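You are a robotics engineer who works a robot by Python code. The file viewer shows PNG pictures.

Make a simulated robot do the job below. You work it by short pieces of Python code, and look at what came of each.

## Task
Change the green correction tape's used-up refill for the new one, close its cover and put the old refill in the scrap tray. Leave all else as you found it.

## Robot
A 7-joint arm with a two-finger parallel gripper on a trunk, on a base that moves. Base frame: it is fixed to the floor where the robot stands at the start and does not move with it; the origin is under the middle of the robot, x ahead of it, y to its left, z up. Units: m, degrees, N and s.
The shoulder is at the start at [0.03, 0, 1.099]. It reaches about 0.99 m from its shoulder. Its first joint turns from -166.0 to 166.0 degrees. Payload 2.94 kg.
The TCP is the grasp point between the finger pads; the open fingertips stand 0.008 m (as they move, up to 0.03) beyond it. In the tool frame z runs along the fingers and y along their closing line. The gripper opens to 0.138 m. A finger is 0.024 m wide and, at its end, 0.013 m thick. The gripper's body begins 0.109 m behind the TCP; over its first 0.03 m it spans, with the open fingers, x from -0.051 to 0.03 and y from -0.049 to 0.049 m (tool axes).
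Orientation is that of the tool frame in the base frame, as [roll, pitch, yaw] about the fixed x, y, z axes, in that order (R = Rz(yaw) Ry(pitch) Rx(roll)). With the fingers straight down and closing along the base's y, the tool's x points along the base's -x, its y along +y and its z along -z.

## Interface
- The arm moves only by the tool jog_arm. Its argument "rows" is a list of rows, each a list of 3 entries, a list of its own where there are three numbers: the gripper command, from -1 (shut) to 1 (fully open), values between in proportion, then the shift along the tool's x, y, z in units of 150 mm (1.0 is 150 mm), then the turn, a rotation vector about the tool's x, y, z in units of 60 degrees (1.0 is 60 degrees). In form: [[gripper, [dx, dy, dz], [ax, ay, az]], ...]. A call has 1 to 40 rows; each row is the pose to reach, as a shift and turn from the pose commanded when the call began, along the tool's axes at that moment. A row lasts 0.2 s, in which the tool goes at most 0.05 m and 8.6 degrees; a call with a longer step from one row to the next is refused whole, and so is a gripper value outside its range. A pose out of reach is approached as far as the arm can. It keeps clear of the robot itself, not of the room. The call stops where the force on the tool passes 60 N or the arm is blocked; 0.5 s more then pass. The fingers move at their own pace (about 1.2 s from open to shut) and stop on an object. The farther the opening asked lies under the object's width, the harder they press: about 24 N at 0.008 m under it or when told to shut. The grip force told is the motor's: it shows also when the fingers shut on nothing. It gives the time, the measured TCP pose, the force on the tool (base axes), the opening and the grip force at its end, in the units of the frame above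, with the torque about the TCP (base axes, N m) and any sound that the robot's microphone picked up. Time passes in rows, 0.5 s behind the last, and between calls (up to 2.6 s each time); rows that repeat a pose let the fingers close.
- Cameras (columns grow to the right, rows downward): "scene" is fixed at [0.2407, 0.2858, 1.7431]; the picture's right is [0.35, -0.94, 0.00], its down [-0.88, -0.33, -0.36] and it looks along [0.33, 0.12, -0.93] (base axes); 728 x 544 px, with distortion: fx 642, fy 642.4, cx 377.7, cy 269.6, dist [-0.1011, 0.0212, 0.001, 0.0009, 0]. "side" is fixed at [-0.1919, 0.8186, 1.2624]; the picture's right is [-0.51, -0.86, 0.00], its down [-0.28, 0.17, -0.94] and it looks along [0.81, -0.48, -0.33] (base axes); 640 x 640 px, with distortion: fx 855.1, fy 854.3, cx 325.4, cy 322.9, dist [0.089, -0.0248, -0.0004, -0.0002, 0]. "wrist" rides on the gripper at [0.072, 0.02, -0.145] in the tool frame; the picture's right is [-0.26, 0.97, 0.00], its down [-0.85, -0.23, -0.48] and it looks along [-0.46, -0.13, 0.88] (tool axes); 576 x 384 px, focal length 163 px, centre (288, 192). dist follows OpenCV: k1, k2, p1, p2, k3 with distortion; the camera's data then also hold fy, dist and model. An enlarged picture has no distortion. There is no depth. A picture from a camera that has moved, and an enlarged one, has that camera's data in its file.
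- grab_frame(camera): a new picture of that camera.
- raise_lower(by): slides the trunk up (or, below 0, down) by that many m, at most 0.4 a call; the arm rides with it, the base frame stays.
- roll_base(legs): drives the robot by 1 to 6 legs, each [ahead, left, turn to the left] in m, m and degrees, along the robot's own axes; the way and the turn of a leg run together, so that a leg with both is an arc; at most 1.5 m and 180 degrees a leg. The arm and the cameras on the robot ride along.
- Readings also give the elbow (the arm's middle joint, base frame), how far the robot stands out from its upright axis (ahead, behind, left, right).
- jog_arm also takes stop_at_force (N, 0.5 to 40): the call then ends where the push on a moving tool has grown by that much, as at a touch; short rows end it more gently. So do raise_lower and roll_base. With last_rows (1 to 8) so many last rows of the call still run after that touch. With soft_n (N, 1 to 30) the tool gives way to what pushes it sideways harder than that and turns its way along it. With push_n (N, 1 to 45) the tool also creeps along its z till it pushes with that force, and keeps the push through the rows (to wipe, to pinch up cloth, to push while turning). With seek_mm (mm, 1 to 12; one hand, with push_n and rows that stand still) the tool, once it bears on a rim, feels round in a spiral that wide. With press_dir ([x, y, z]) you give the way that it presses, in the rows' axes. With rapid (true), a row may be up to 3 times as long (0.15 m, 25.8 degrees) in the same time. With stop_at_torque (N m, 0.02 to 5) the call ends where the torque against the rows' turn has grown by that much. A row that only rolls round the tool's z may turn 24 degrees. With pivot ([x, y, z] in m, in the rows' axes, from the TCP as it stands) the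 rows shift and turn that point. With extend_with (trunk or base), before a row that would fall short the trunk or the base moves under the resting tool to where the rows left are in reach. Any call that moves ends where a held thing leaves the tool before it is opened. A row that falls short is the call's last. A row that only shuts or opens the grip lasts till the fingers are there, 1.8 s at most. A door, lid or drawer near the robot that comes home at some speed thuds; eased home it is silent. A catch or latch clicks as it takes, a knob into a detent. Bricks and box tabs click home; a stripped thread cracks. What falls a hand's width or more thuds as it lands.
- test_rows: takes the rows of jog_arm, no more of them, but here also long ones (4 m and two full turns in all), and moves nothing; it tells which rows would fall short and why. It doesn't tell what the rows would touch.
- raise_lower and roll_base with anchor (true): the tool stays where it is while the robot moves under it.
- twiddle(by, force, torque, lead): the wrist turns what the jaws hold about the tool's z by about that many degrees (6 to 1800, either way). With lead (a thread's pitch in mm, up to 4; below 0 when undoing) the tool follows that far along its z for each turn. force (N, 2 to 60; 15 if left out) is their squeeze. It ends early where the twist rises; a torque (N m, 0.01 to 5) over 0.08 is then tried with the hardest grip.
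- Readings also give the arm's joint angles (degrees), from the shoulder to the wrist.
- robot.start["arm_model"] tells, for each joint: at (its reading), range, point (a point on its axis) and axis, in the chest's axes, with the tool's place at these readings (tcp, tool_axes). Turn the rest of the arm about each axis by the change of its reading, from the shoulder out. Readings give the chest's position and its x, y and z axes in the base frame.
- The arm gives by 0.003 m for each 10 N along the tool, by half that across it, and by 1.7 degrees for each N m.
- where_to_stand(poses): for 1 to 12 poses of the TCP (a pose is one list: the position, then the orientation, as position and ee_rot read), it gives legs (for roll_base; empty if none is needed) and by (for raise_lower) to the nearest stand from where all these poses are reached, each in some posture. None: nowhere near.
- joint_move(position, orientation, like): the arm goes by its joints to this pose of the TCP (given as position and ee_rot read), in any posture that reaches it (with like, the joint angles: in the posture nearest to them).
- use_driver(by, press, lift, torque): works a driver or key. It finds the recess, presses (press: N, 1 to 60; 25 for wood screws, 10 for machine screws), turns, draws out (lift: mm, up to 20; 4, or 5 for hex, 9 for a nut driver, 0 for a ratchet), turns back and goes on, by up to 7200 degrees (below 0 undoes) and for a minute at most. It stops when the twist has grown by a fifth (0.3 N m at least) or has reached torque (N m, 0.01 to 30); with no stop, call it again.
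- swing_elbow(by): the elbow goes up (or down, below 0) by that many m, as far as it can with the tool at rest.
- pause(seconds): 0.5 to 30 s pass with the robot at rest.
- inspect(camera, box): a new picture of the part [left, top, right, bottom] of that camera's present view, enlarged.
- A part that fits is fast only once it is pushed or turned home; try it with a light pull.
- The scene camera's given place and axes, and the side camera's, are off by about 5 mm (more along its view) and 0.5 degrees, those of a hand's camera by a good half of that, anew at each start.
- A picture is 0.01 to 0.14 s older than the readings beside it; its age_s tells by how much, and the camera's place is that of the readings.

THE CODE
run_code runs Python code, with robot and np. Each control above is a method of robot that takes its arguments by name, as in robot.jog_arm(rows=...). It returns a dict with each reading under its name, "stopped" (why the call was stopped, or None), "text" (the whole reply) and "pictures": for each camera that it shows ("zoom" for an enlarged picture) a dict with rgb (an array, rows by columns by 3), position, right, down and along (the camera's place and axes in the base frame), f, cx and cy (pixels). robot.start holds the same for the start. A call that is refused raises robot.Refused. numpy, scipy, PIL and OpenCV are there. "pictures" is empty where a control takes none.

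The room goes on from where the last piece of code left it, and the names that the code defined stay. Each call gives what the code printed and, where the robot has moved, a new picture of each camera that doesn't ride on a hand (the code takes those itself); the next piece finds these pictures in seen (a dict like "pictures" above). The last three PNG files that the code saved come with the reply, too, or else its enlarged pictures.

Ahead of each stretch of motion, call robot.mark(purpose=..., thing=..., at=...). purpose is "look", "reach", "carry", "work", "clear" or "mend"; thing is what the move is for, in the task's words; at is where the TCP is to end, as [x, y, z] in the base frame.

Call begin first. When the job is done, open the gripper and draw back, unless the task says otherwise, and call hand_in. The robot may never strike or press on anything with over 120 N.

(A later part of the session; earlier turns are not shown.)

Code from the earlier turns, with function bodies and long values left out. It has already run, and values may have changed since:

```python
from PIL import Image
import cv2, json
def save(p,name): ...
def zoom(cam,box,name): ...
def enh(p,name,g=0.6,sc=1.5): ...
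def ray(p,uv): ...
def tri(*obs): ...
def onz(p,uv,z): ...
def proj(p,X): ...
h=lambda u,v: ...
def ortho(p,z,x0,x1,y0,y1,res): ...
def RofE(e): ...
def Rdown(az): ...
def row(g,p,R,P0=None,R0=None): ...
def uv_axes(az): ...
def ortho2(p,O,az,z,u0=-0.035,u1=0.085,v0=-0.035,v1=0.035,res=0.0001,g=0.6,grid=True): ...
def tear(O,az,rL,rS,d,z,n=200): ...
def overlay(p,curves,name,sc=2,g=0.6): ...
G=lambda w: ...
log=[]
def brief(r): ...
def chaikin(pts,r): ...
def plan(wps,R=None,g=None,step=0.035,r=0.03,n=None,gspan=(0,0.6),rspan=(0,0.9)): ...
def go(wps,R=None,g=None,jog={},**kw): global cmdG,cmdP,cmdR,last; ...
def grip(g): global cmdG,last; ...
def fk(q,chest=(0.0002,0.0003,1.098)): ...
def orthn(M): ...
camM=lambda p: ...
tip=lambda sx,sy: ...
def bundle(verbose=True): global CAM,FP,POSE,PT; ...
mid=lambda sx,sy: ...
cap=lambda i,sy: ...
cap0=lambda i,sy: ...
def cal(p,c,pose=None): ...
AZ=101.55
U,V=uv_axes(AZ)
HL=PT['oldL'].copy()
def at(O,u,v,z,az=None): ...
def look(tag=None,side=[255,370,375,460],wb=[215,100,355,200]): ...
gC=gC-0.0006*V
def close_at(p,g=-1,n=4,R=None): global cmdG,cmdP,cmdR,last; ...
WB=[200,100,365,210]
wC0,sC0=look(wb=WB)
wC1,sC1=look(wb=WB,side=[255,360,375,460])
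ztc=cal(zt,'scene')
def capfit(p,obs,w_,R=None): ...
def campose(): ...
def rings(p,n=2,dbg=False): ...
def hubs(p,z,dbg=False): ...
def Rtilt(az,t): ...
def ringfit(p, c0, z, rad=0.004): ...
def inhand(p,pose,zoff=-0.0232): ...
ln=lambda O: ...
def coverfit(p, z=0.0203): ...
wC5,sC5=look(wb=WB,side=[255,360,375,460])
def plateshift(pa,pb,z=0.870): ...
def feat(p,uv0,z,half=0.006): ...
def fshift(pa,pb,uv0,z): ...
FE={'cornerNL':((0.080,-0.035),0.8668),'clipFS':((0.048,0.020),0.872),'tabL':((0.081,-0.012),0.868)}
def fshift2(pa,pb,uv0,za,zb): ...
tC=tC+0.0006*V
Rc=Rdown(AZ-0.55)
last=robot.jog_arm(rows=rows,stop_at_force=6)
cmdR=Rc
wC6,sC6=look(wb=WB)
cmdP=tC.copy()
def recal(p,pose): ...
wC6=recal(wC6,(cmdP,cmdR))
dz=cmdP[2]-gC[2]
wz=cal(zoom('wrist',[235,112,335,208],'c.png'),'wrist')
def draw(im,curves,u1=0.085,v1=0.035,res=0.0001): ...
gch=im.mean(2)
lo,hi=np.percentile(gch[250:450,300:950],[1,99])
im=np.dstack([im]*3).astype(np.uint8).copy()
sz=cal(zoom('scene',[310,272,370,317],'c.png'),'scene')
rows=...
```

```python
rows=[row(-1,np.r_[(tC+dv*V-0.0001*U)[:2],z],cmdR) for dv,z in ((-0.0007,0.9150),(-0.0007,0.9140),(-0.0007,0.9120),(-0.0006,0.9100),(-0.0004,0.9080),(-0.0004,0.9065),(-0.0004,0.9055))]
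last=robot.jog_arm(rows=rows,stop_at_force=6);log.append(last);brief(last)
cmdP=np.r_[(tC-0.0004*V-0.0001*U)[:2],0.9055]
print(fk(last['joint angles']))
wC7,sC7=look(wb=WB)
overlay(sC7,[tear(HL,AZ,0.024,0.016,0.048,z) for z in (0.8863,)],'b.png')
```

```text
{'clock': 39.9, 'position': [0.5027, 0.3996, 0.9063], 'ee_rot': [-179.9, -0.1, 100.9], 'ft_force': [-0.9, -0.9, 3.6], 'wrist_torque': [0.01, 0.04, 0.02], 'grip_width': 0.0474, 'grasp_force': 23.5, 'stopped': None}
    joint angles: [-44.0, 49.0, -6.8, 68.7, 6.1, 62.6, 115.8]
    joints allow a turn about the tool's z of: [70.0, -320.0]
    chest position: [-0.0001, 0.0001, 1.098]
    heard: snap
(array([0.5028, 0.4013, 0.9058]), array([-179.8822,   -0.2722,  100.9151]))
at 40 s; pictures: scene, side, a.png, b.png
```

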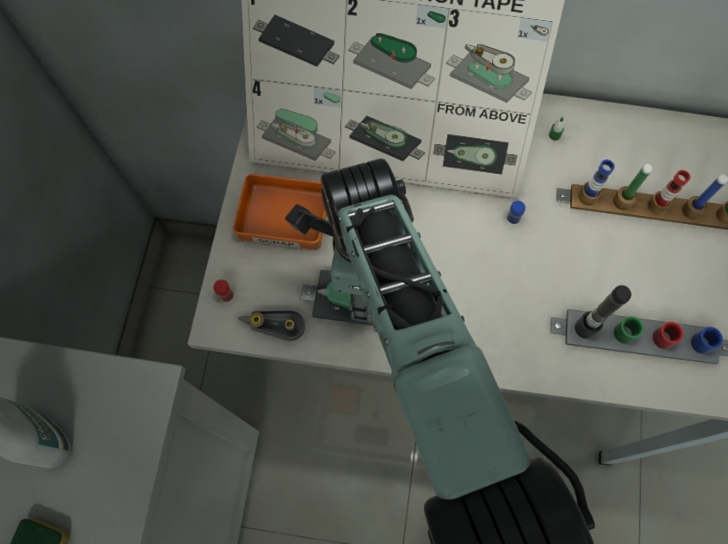

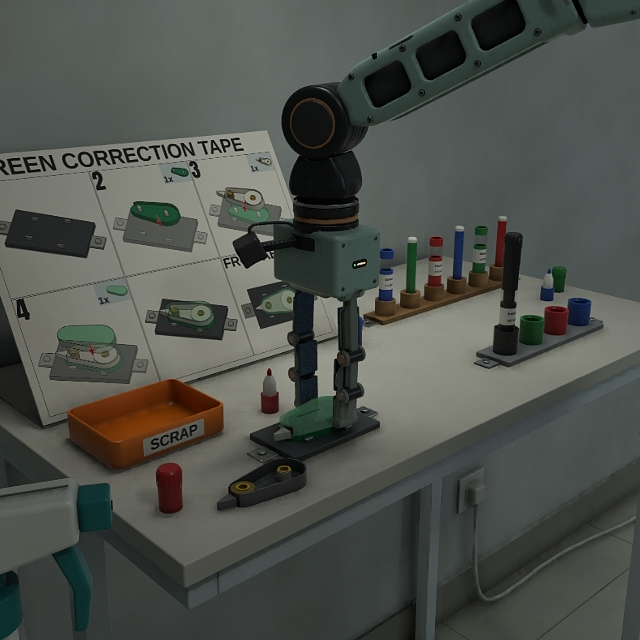

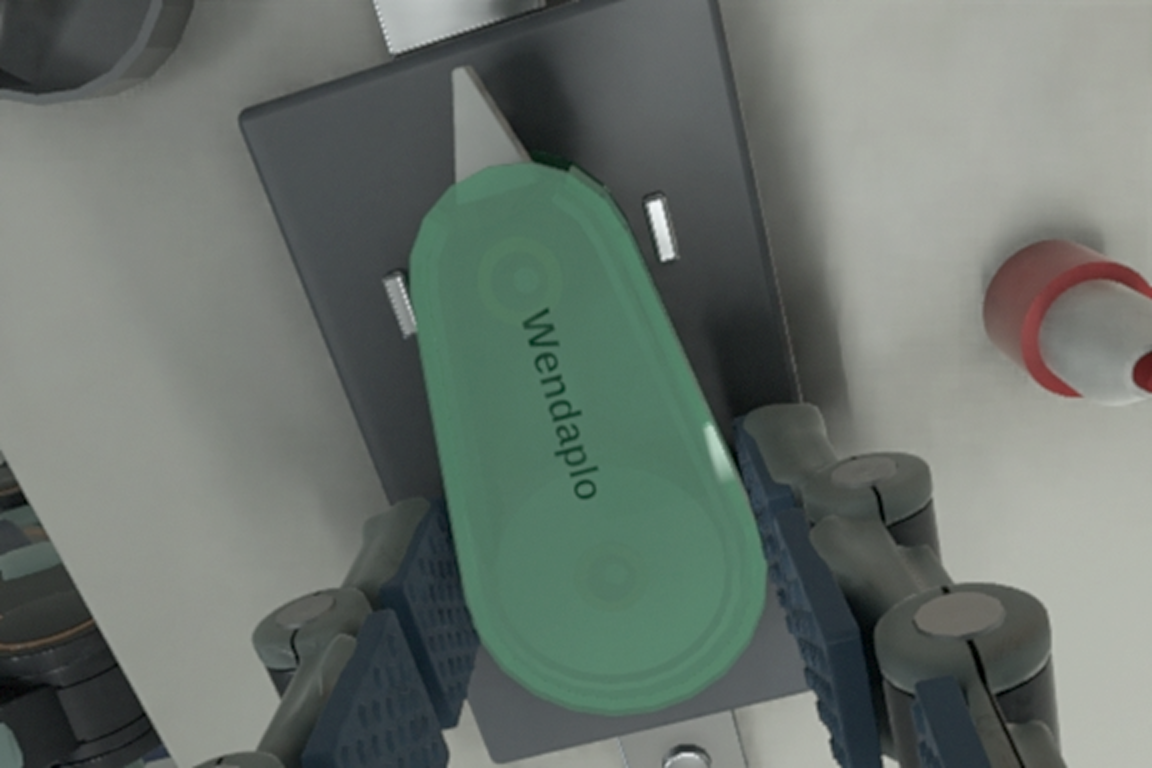

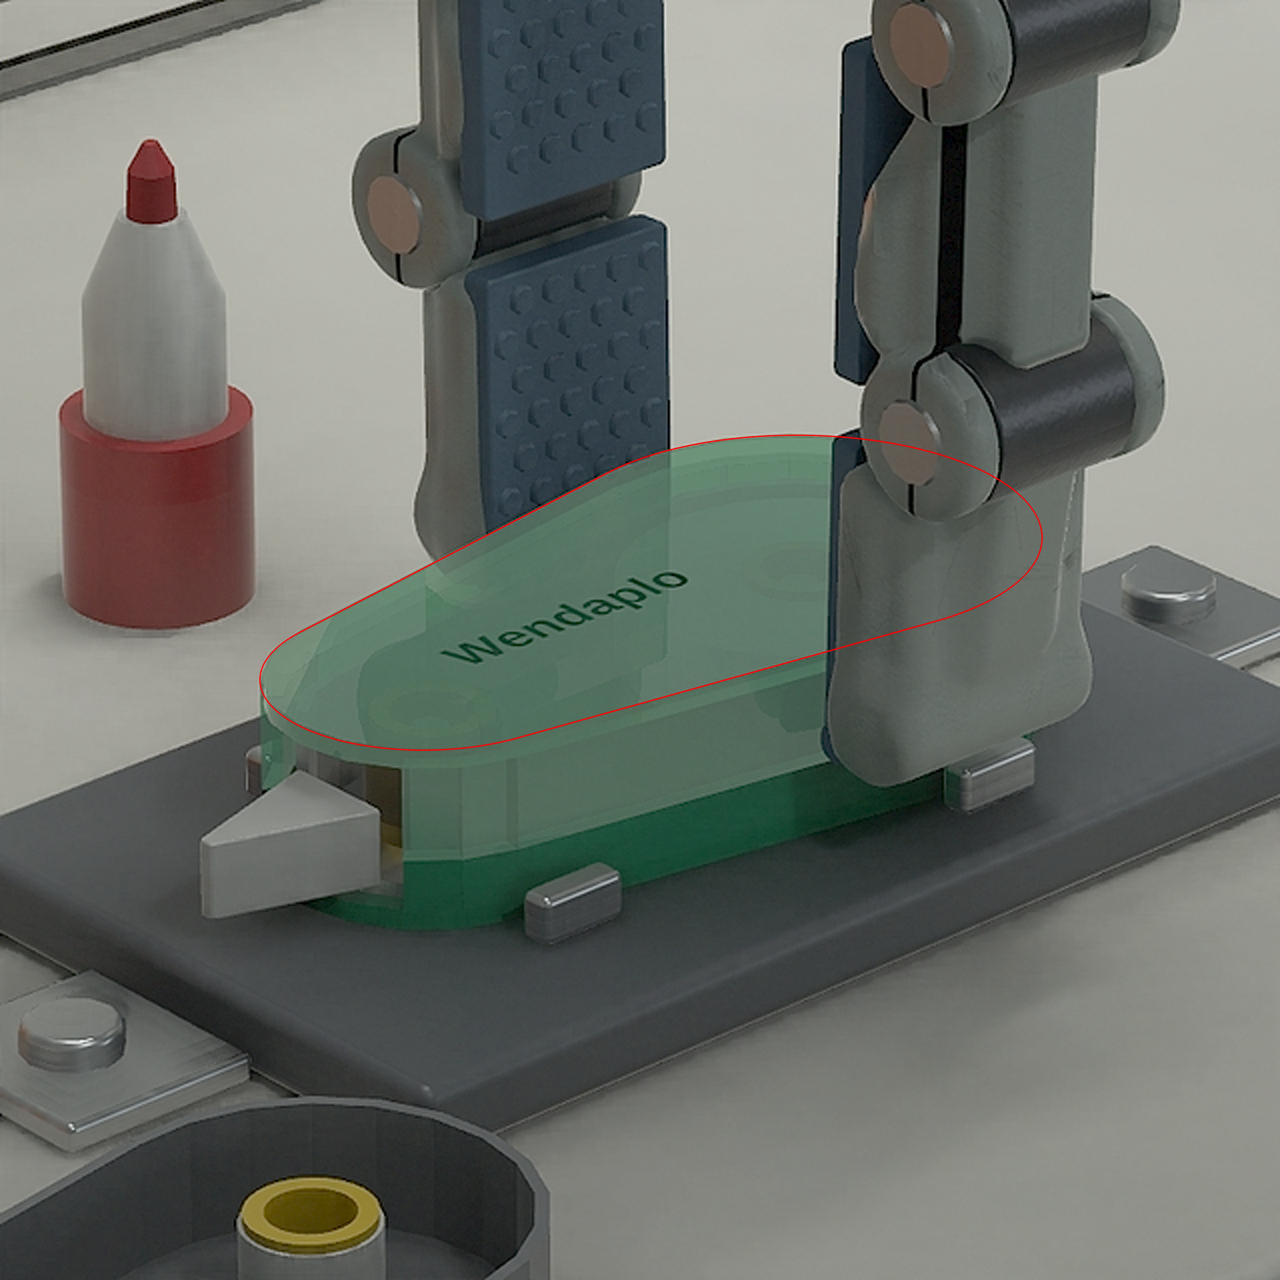

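```python
robot.mark(purpose='work',thing='cover of the green correction tape',at=np.r_[cmdP[:2],0.907].tolist())
rows=[row(-1,np.r_[cmdP[:2],z],cmdR) for z in (0.9040,0.9036,0.9058,0.9074,0.9074,0.9074)]
last=robot.jog_arm(rows=rows);log.append(last);brief(last);cmdP[2]=0.9074
wC8,sC8=look(wb=WB)
overlay(sC8,[tear(HL,AZ,0.024,0.016,0.048,z) for z in (0.8863,)],'b.png')
zr=cal(zoom('scene',[225,285,325,360],'c.png'),'scene');HO,AZO=hubs(zr,0.873)
```

```text
{'clock': 41.2, 'position': [0.5027, 0.3997, 0.9062], 'ee_rot': [-179.8, 0.0, 100.9], 'ft_force': [0.3, 0.6, 0.2], 'wrist_torque': [-0.03, 0.0, 0.02], 'grip_width': 0.0474, 'grasp_force': 24.0, 'stopped': None}
    mean force: [0.0, 0.6, 0.02]
    joint angles: [-44.0, 49.0, -6.9, 68.7, 6.0, 62.8, 115.8]
    joints allow a turn about the tool's z of: [70.0, -320.0]
    chest position: [0.0002, 0.0003, 1.0979]
hubL [0.4309 0.4883 0.873 ] u,v mm 108.03 -53.47 dist 47.97 az 101.51
at 41 s; pictures: scene, side, a.png, b.png, c.png
```

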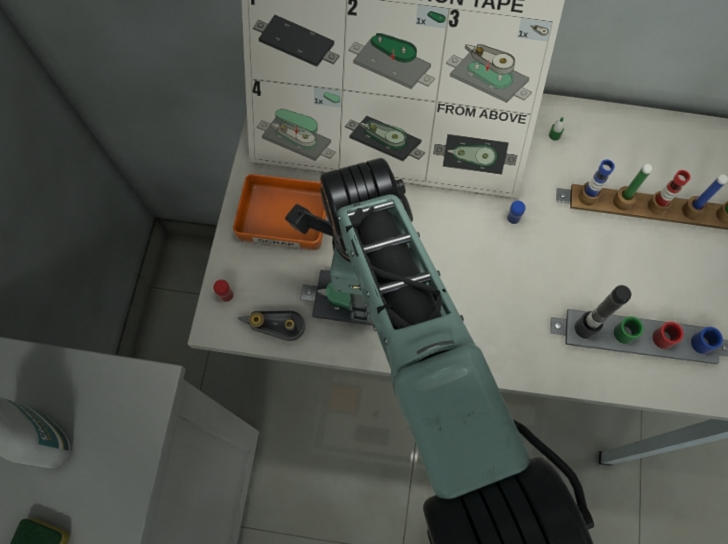

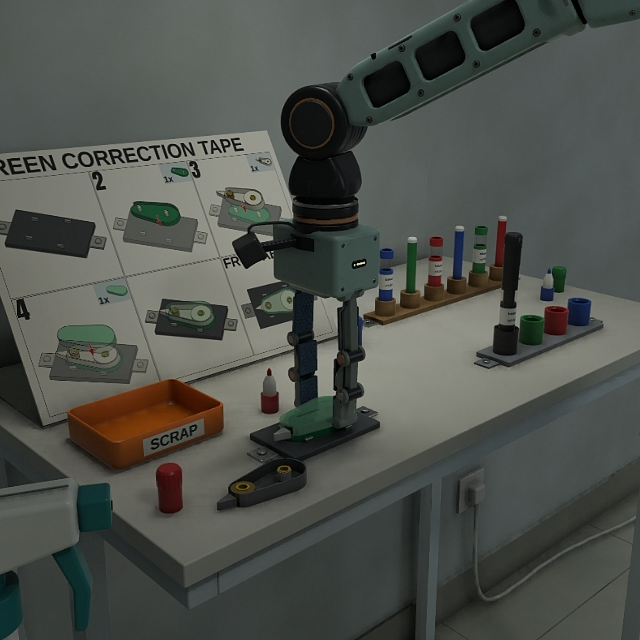

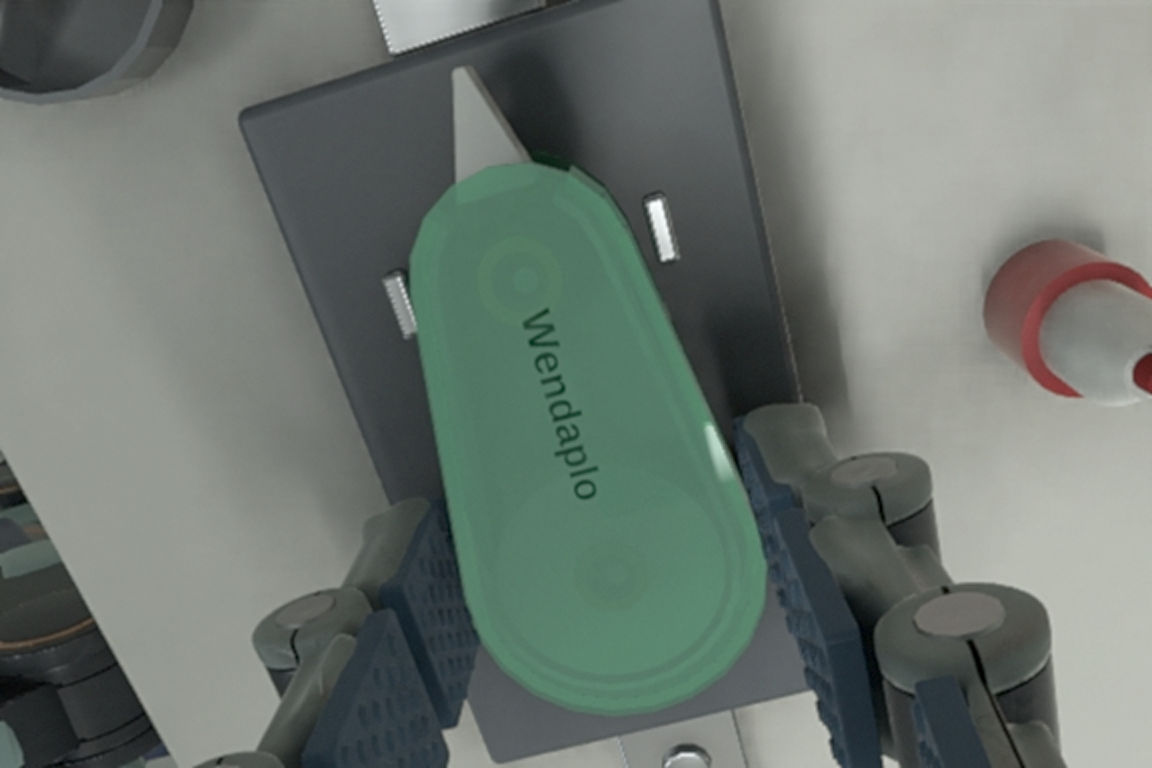

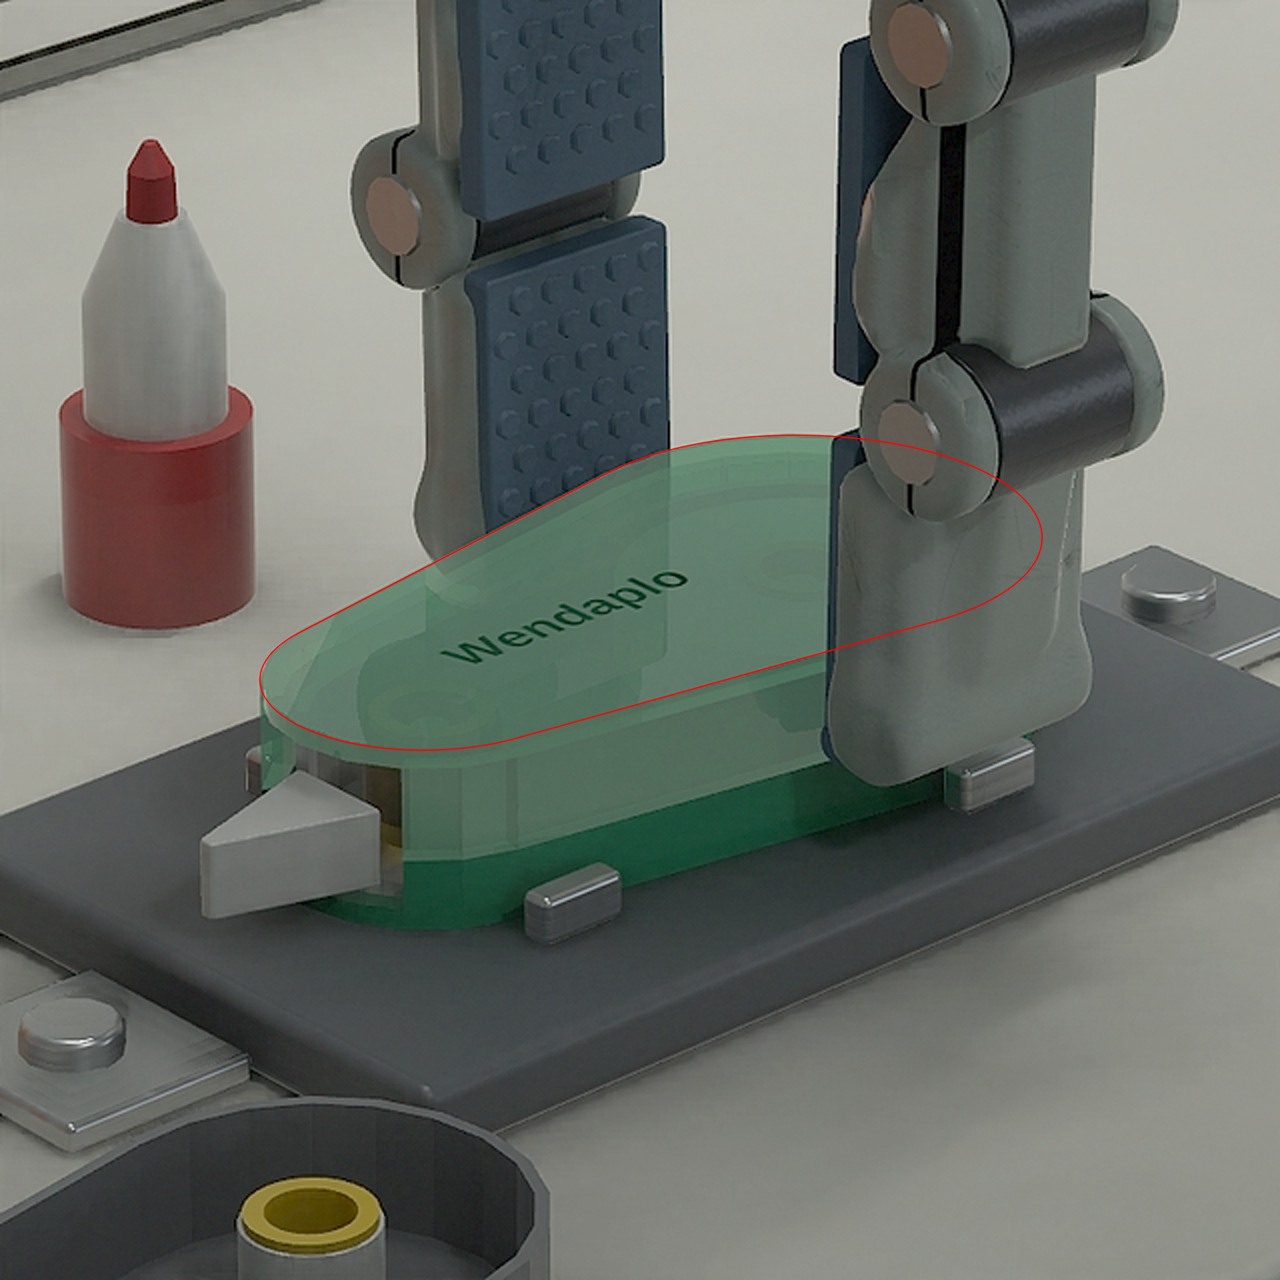

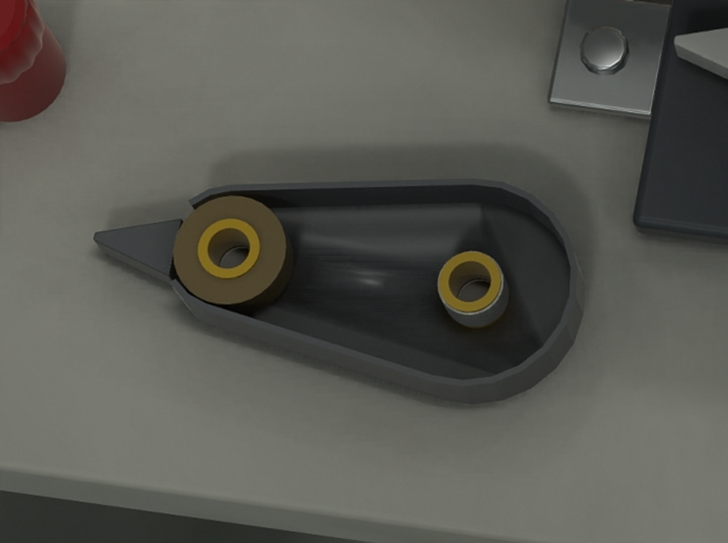

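```python
rows=[row(-1,np.r_[cmdP[:2],0.9085],cmdR)]*3
last=robot.jog_arm(rows=rows);log.append(last);brief(last);cmdP[2]=0.9085
sC9=cal(zoom('side',[255,370,375,460],'b.png'),'side')
overlay(sC9,[tear(HL,AZ,0.024,0.016,0.048,z) for z in (0.8863,)],'b.png')
ts=cal(zoom('side',[55,360,235,490],'a.png'),'side');enh(ts,'a.png',0.7,2)
tc=cal(zoom('scene',[220,160,345,260],'c.png'),'scene');enh(tc,'c.png',0.7,2)
```

```text
{'clock': 41.9, 'position': [0.5027, 0.3997, 0.9063], 'ee_rot': [-179.8, 0.0, 100.9], 'ft_force': [-0.6, 0.2, -2.3], 'wrist_torque': [-0.01, 0.0, 0.02], 'grip_width': 0.0474, 'grasp_force': 23.6, 'stopped': None}
    mean force: [0.81, 0.26, -1.99]
    joint angles: [-44.0, 49.0, -6.9, 68.7, 6.0, 62.8, 115.8]
    joints allow a turn about the tool's z of: [70.0, -320.0]
    chest position: [0.0003, 0.0004, 1.0979]
at 42 s; pictures: scene, side, b.png, a.png, c.png
```

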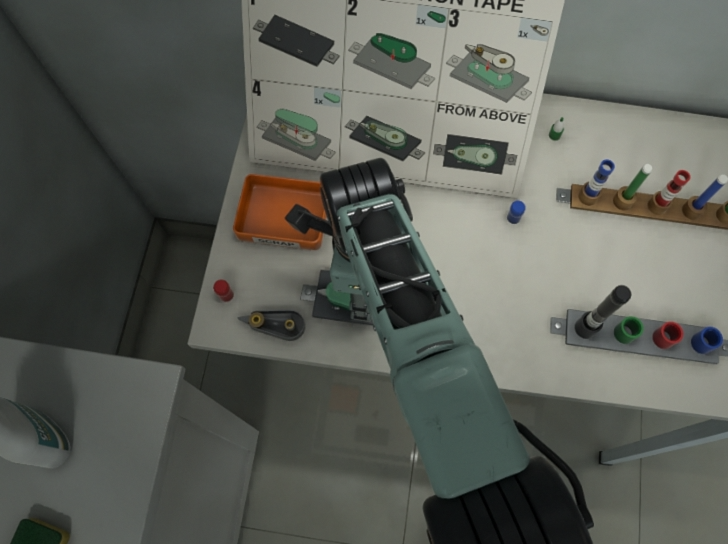

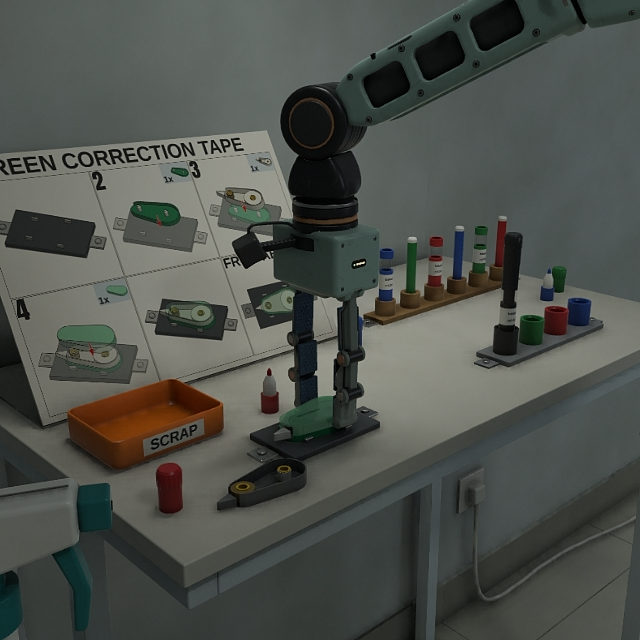

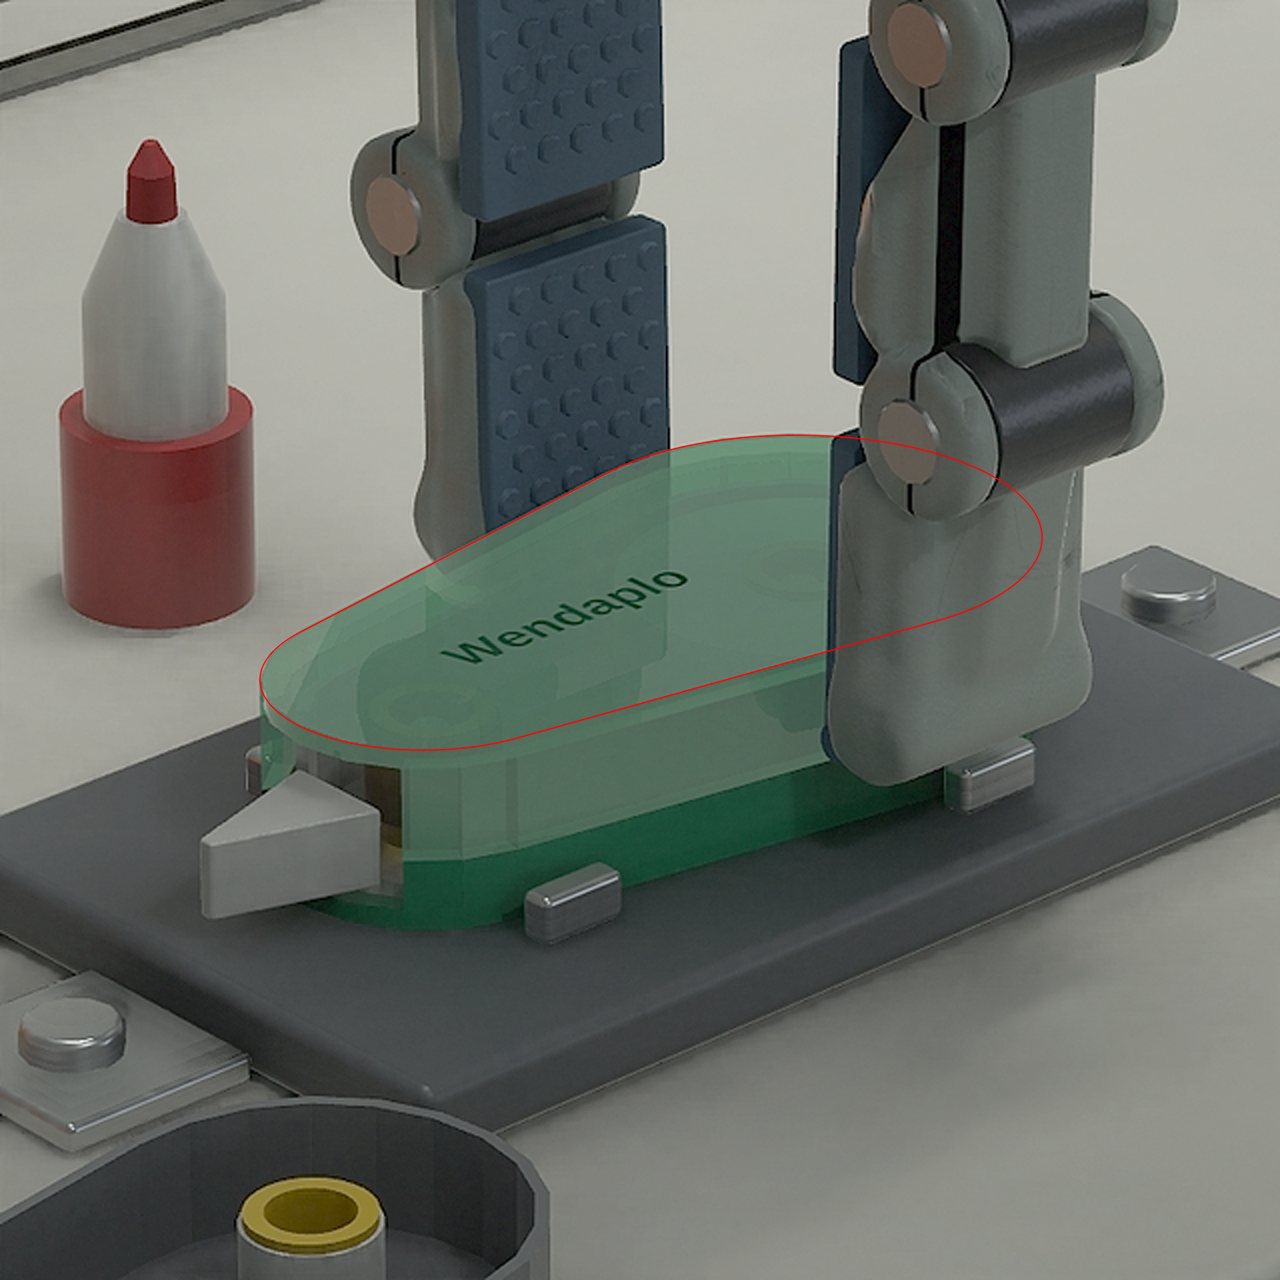

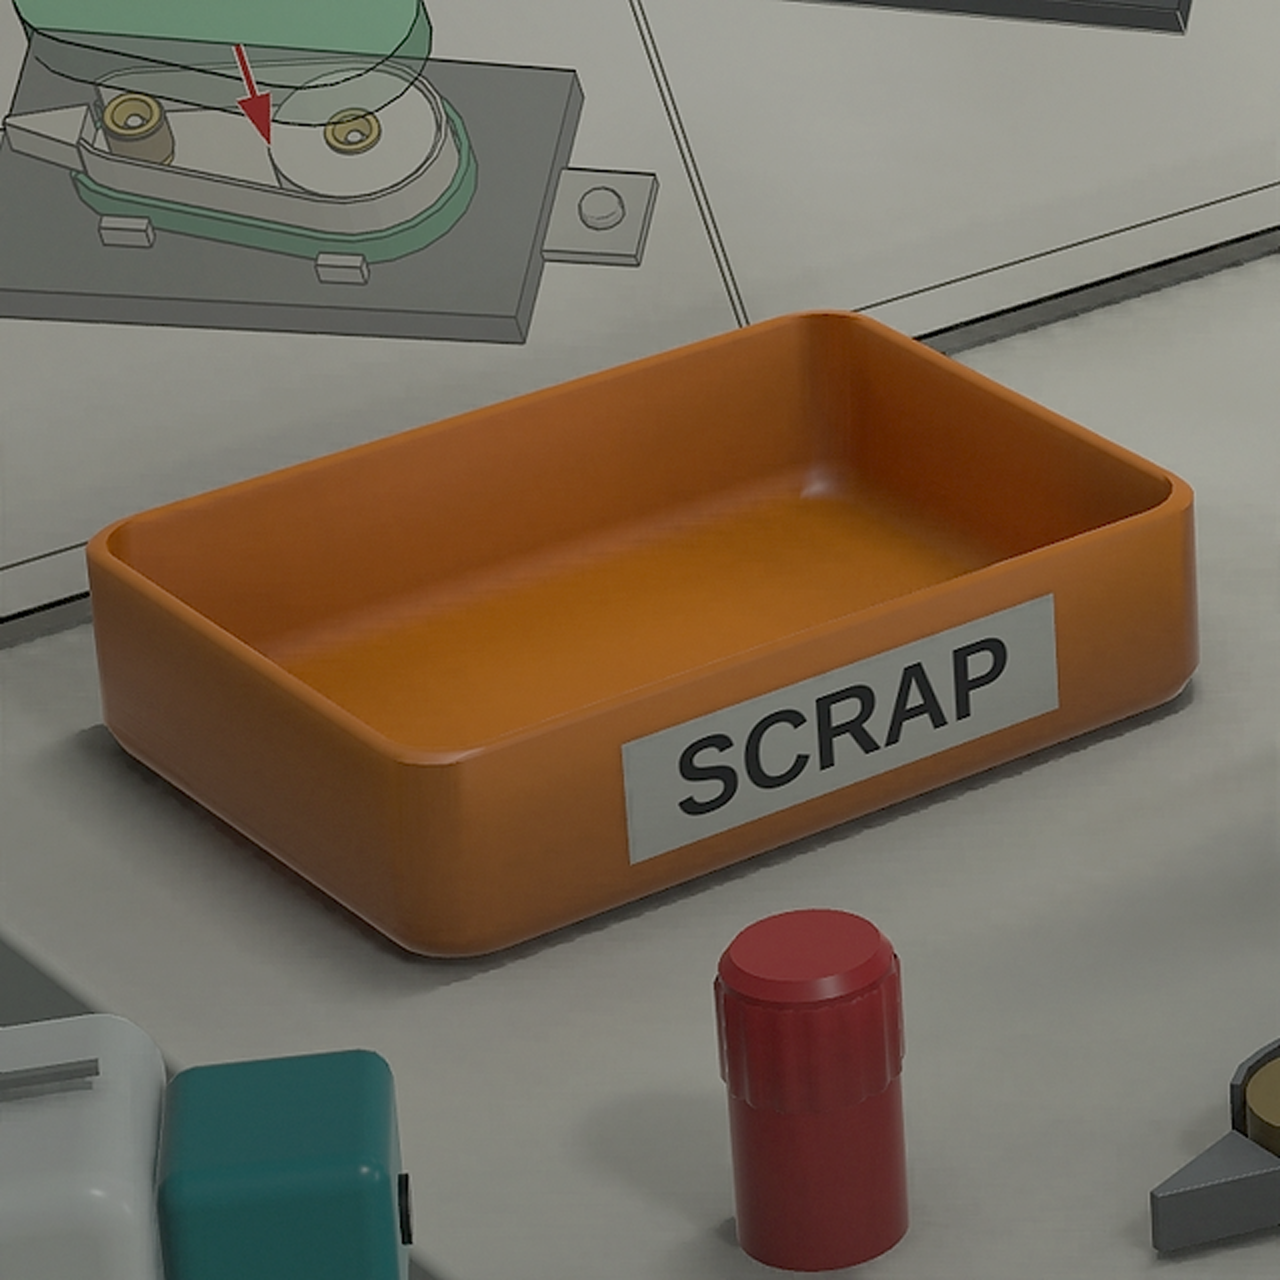

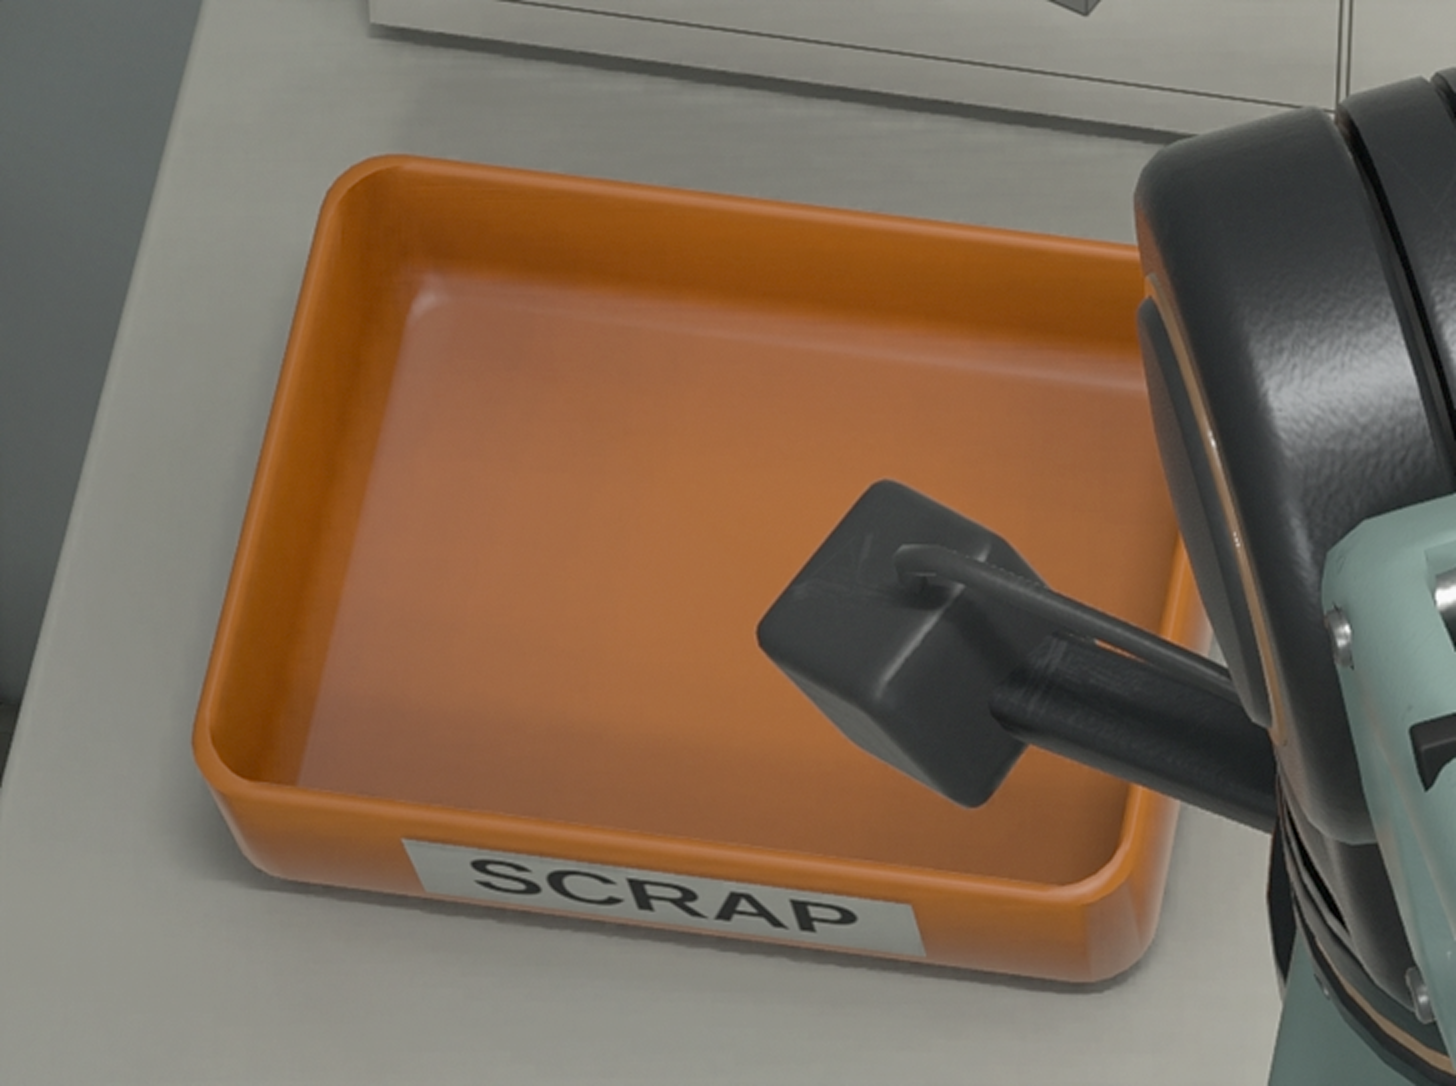

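```python
for a,b in (((623,745),(402,838)),((1053,595),(912,905)),((420,760),(215,778)),((1183,490),(1112,893)),((97,540),(348,170))):
    x,e=tri((ts,h(*a)),(tc,h(*b)));q=x-HL;print(round(q@U,4),round(q@V,4),round(x[2],4),e)
Image.fromarray(ortho2(ztc,HL,AZ,0.890,u0=0.07,u1=0.23,v0=0.05,v1=0.18,res=0.0002)).save('c.png')
cmdP[2]-=0.0004
robot.mark(purpose='clear',thing='cover of the green correction tape',at=np.r_[cmdP[:2],0.935].tolist())
close_at(np.r_[cmdP[:2],0.9072],g=G(0.060),n=2)
TILT=29;Rg=Rtilt(AZO,TILT)
tipO=at(HO,0.0064,-0.0005,0.8688,AZO);gO2=tipO-0.030*Rg[:,2]
robot.mark(purpose='reach',thing='old refill',at=gO2.tolist())
wps=[np.r_[cmdP[:2],0.942],np.r_[(gO2-0.006*U)[:2],0.938],gO2]
kw=dict(r=0.022,step=0.028,rspan=(0.1,0.85))
t=robot.test_rows(rows=plan(wps,Rg,**kw)[0])['text'];print(t);assert t.startswith('every')
go(wps,Rg,**kw)
wO3,sO3=look(wb=WB,side=[200,400,350,530])
```

```text
0.1847 0.0647 0.8852 [0.08, 0.08]
0.1148 0.0648 0.8849 [0.0, 0.0]
0.2112 0.0689 0.89 [1.13, 1.13]
0.0881 0.0684 0.8914 [0.99, 0.99]
0.2117 0.1608 0.8911 [0.23, 0.23]
{'clock': 42.7, 'position': [0.5028, 0.3998, 0.9064], 'ee_rot': [-179.8, 0.0, 100.9], 'ft_force': [0.3, 0.6, 0.5], 'wrist_torque': [0.04, 0.01, 0.01], 'grip_width': 0.0595, 'grasp_force': 0.1, 'stopped': None}
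    joint angles: [-44.0, 49.0, -6.9, 68.6, 6.0, 62.9, 115.8]
    joints allow a turn about the tool's z of: [70.0, -320.0]
    chest position: [0.0002, 0.0003, 1.0979]
every row is in reach
{'clock': 44.9, 'position': [0.4318, 0.4791, 0.8954], 'ee_rot': [-180.0, -28.7, 101.3], 'ft_force': [0.2, 0.3, -0.5], 'wrist_torque': [0.01, -0.01, -0.01], 'grip_width': 0.0595, 'grasp_force': 0.0, 'stopped': None}
    joint angles: [-31.9, 43.2, 10.9, 88.9, 29.5, 38.3, 95.9]
    joints allow a turn about the tool's z of: [90.0, -330.0]
    chest position: [0.0002, 0.0004, 1.0979]
    err mm [-0.2469 -1.1474  0.3614]
at 45 s; pictures: scene, side, c.png, a.png, b.png
```

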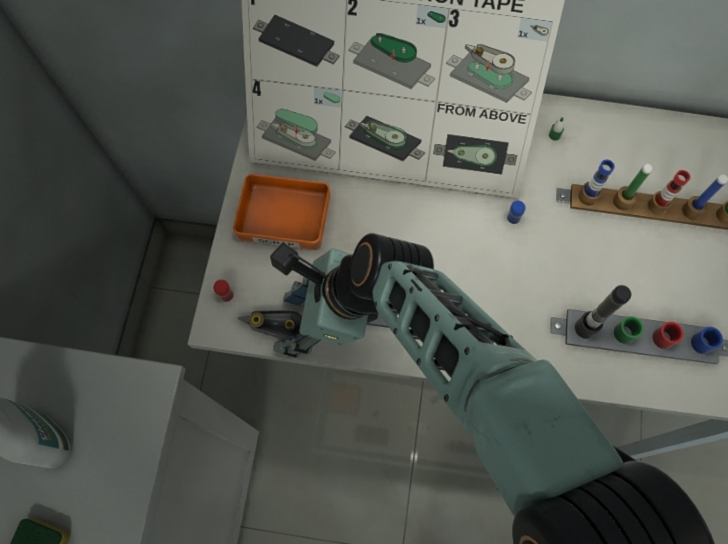

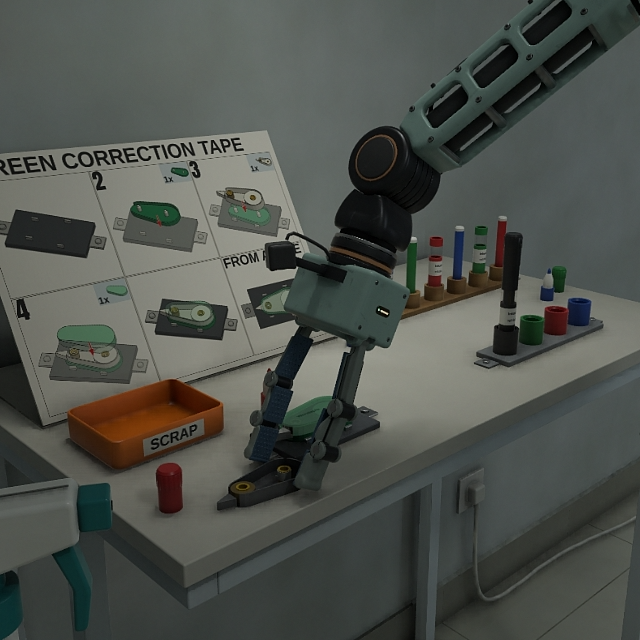

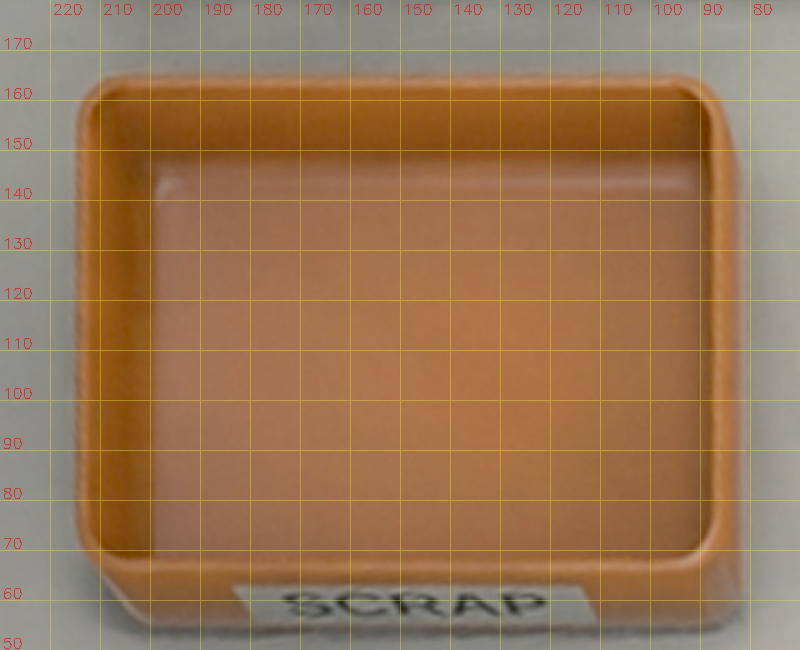

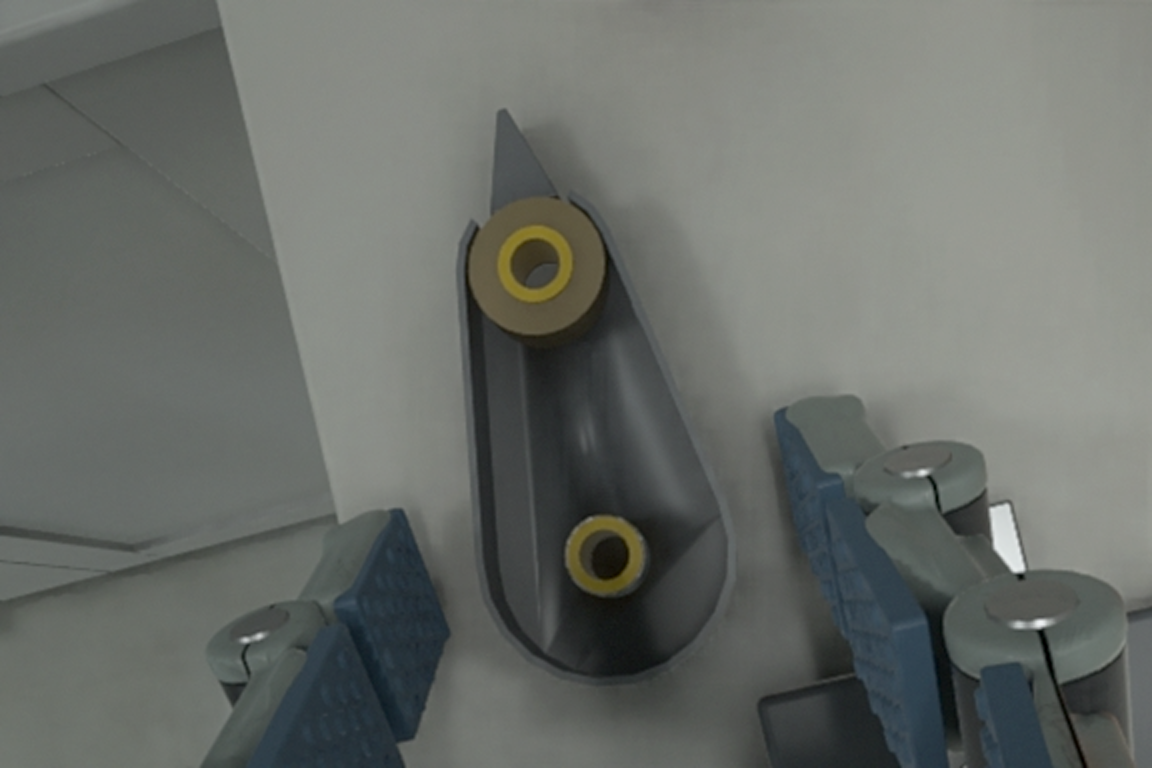

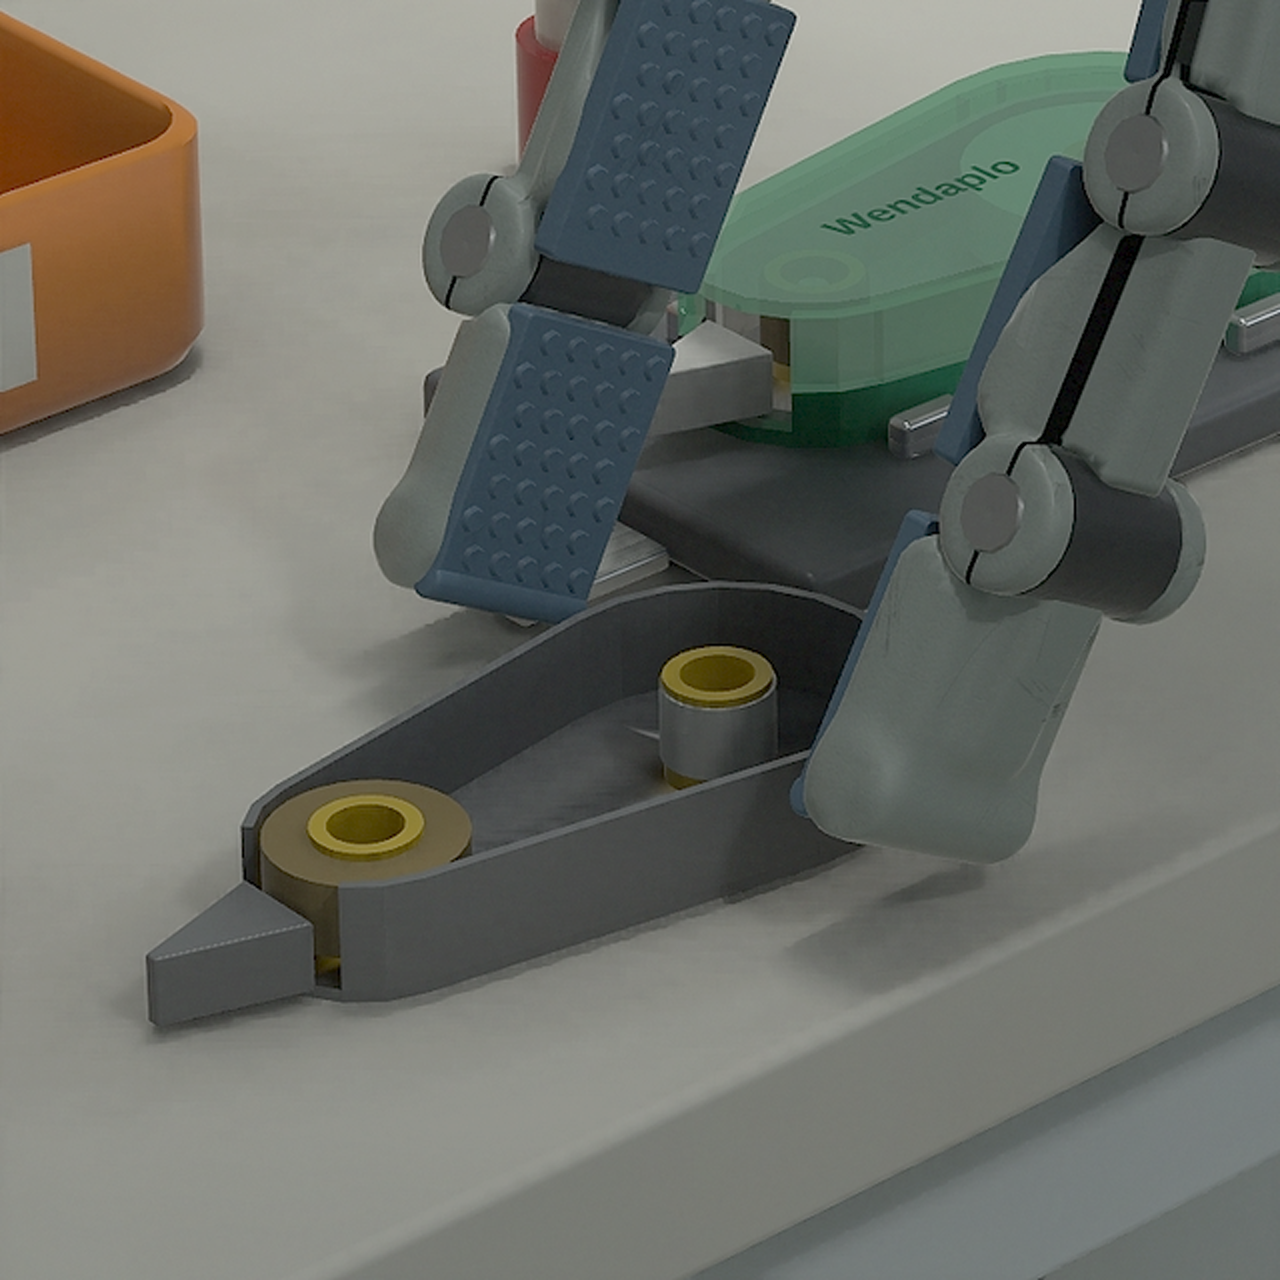

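```python
AZT=95.0;Rt=Rtilt(AZT,TILT)
HT=at(HL,0.126,0.1170,0.876)
pT=at(HT,0.0064,0,0.8688+0.003,AZT)-0.030*Rt[:,2]
wps=[np.r_[gO2[:2],0.945],np.r_[pT[:2],0.945],pT+[0,0,0.006]]
kw=dict(r=0.022,step=0.03,rspan=(0.15,0.75))
t=robot.test_rows(rows=plan(wps,Rt,**kw)[0])['text'];print(t);assert t.startswith('every')
grip(-1)
assert 0.038<last['grip_width']<0.044
robot.mark(purpose='carry',thing='old refill',at=pT.tolist())
go(wps,Rt,**kw)
assert last['stopped'] is None and np.linalg.norm(last['ft_force'])<3
go([pT-[0,0,0.002]],n=4,jog=dict(stop_at_force=2.5))
print(fk(last['joint angles']),pT)
wO4,sO4=look(wb=[170,70,400,230],side=[55,340,235,490])
```

```text
every row is in reach
{'clock': 45.7, 'position': [0.4317, 0.479, 0.8958], 'ee_rot': [-180.0, -28.7, 101.3], 'ft_force': [0.4, 0.7, 0.9], 'wrist_torque': [0.02, 0.01, -0.03], 'grip_width': 0.0419, 'grasp_force': 23.6, 'stopped': None}
    mean force: [-0.12, 0.1, 0.1]
    joint angles: [-31.9, 43.1, 10.9, 88.9, 29.5, 38.3, 95.9]
    joints allow a turn about the tool's z of: [90.0, -330.0]
    chest position: [0.0002, 0.0003, 1.0979]
{'clock': 48.7, 'position': [0.595, 0.5304, 0.9046], 'ee_rot': [-180.0, -28.9, 94.8], 'ft_force': [0.1, 1.1, 0.0], 'wrist_torque': [0.01, 0.01, 0.01], 'grip_width': 0.0419, 'grasp_force': 23.2, 'stopped': None}
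    joint angles: [-34.0, 71.1, 2.9, 31.1, 24.4, 64.8, 111.8]
    joints allow a turn about the tool's z of: [60.0, -300.0]
    chest position: [0.0003, 0.0004, 1.0979]
    err mm [-0.0411 -1.548   0.5614]
{'clock': 50.1, 'position': [0.5939, 0.5311, 0.8999], 'ee_rot': [179.8, -28.8, 94.9], 'ft_force': [0.0, -1.0, 0.7], 'wrist_torque': [0.0, -0.05, -0.04], 'grip_width': 0.0419, 'grasp_force': 23.7, 'stopped': "stopped in row 4: the force on the tool changed by as much as was asked; the commanded pose now lies on the row's line, as far along as the tool got"}
    joint angles: [-34.0, 71.4, 3.0, 31.3, 24.5, 64.3, 111.6]
    joints allow a turn about the tool's z of: [60.0, -300.0]
    chest position: [0.0002, 0.0003, 1.0979]
    stopped in row 4: the force on the tool changed by as much as was asked; the commanded pose now lies on the row's line, as far along as the tool got
    err mm [-1.1411 -0.848   3.8614]
(array([0.595 , 0.5314, 0.8989]), array([179.9973, -28.904 ,  94.7736])) [0.595  0.5319 0.898 ]
at 50 s; pictures: scene, side, a.png, b.png
```

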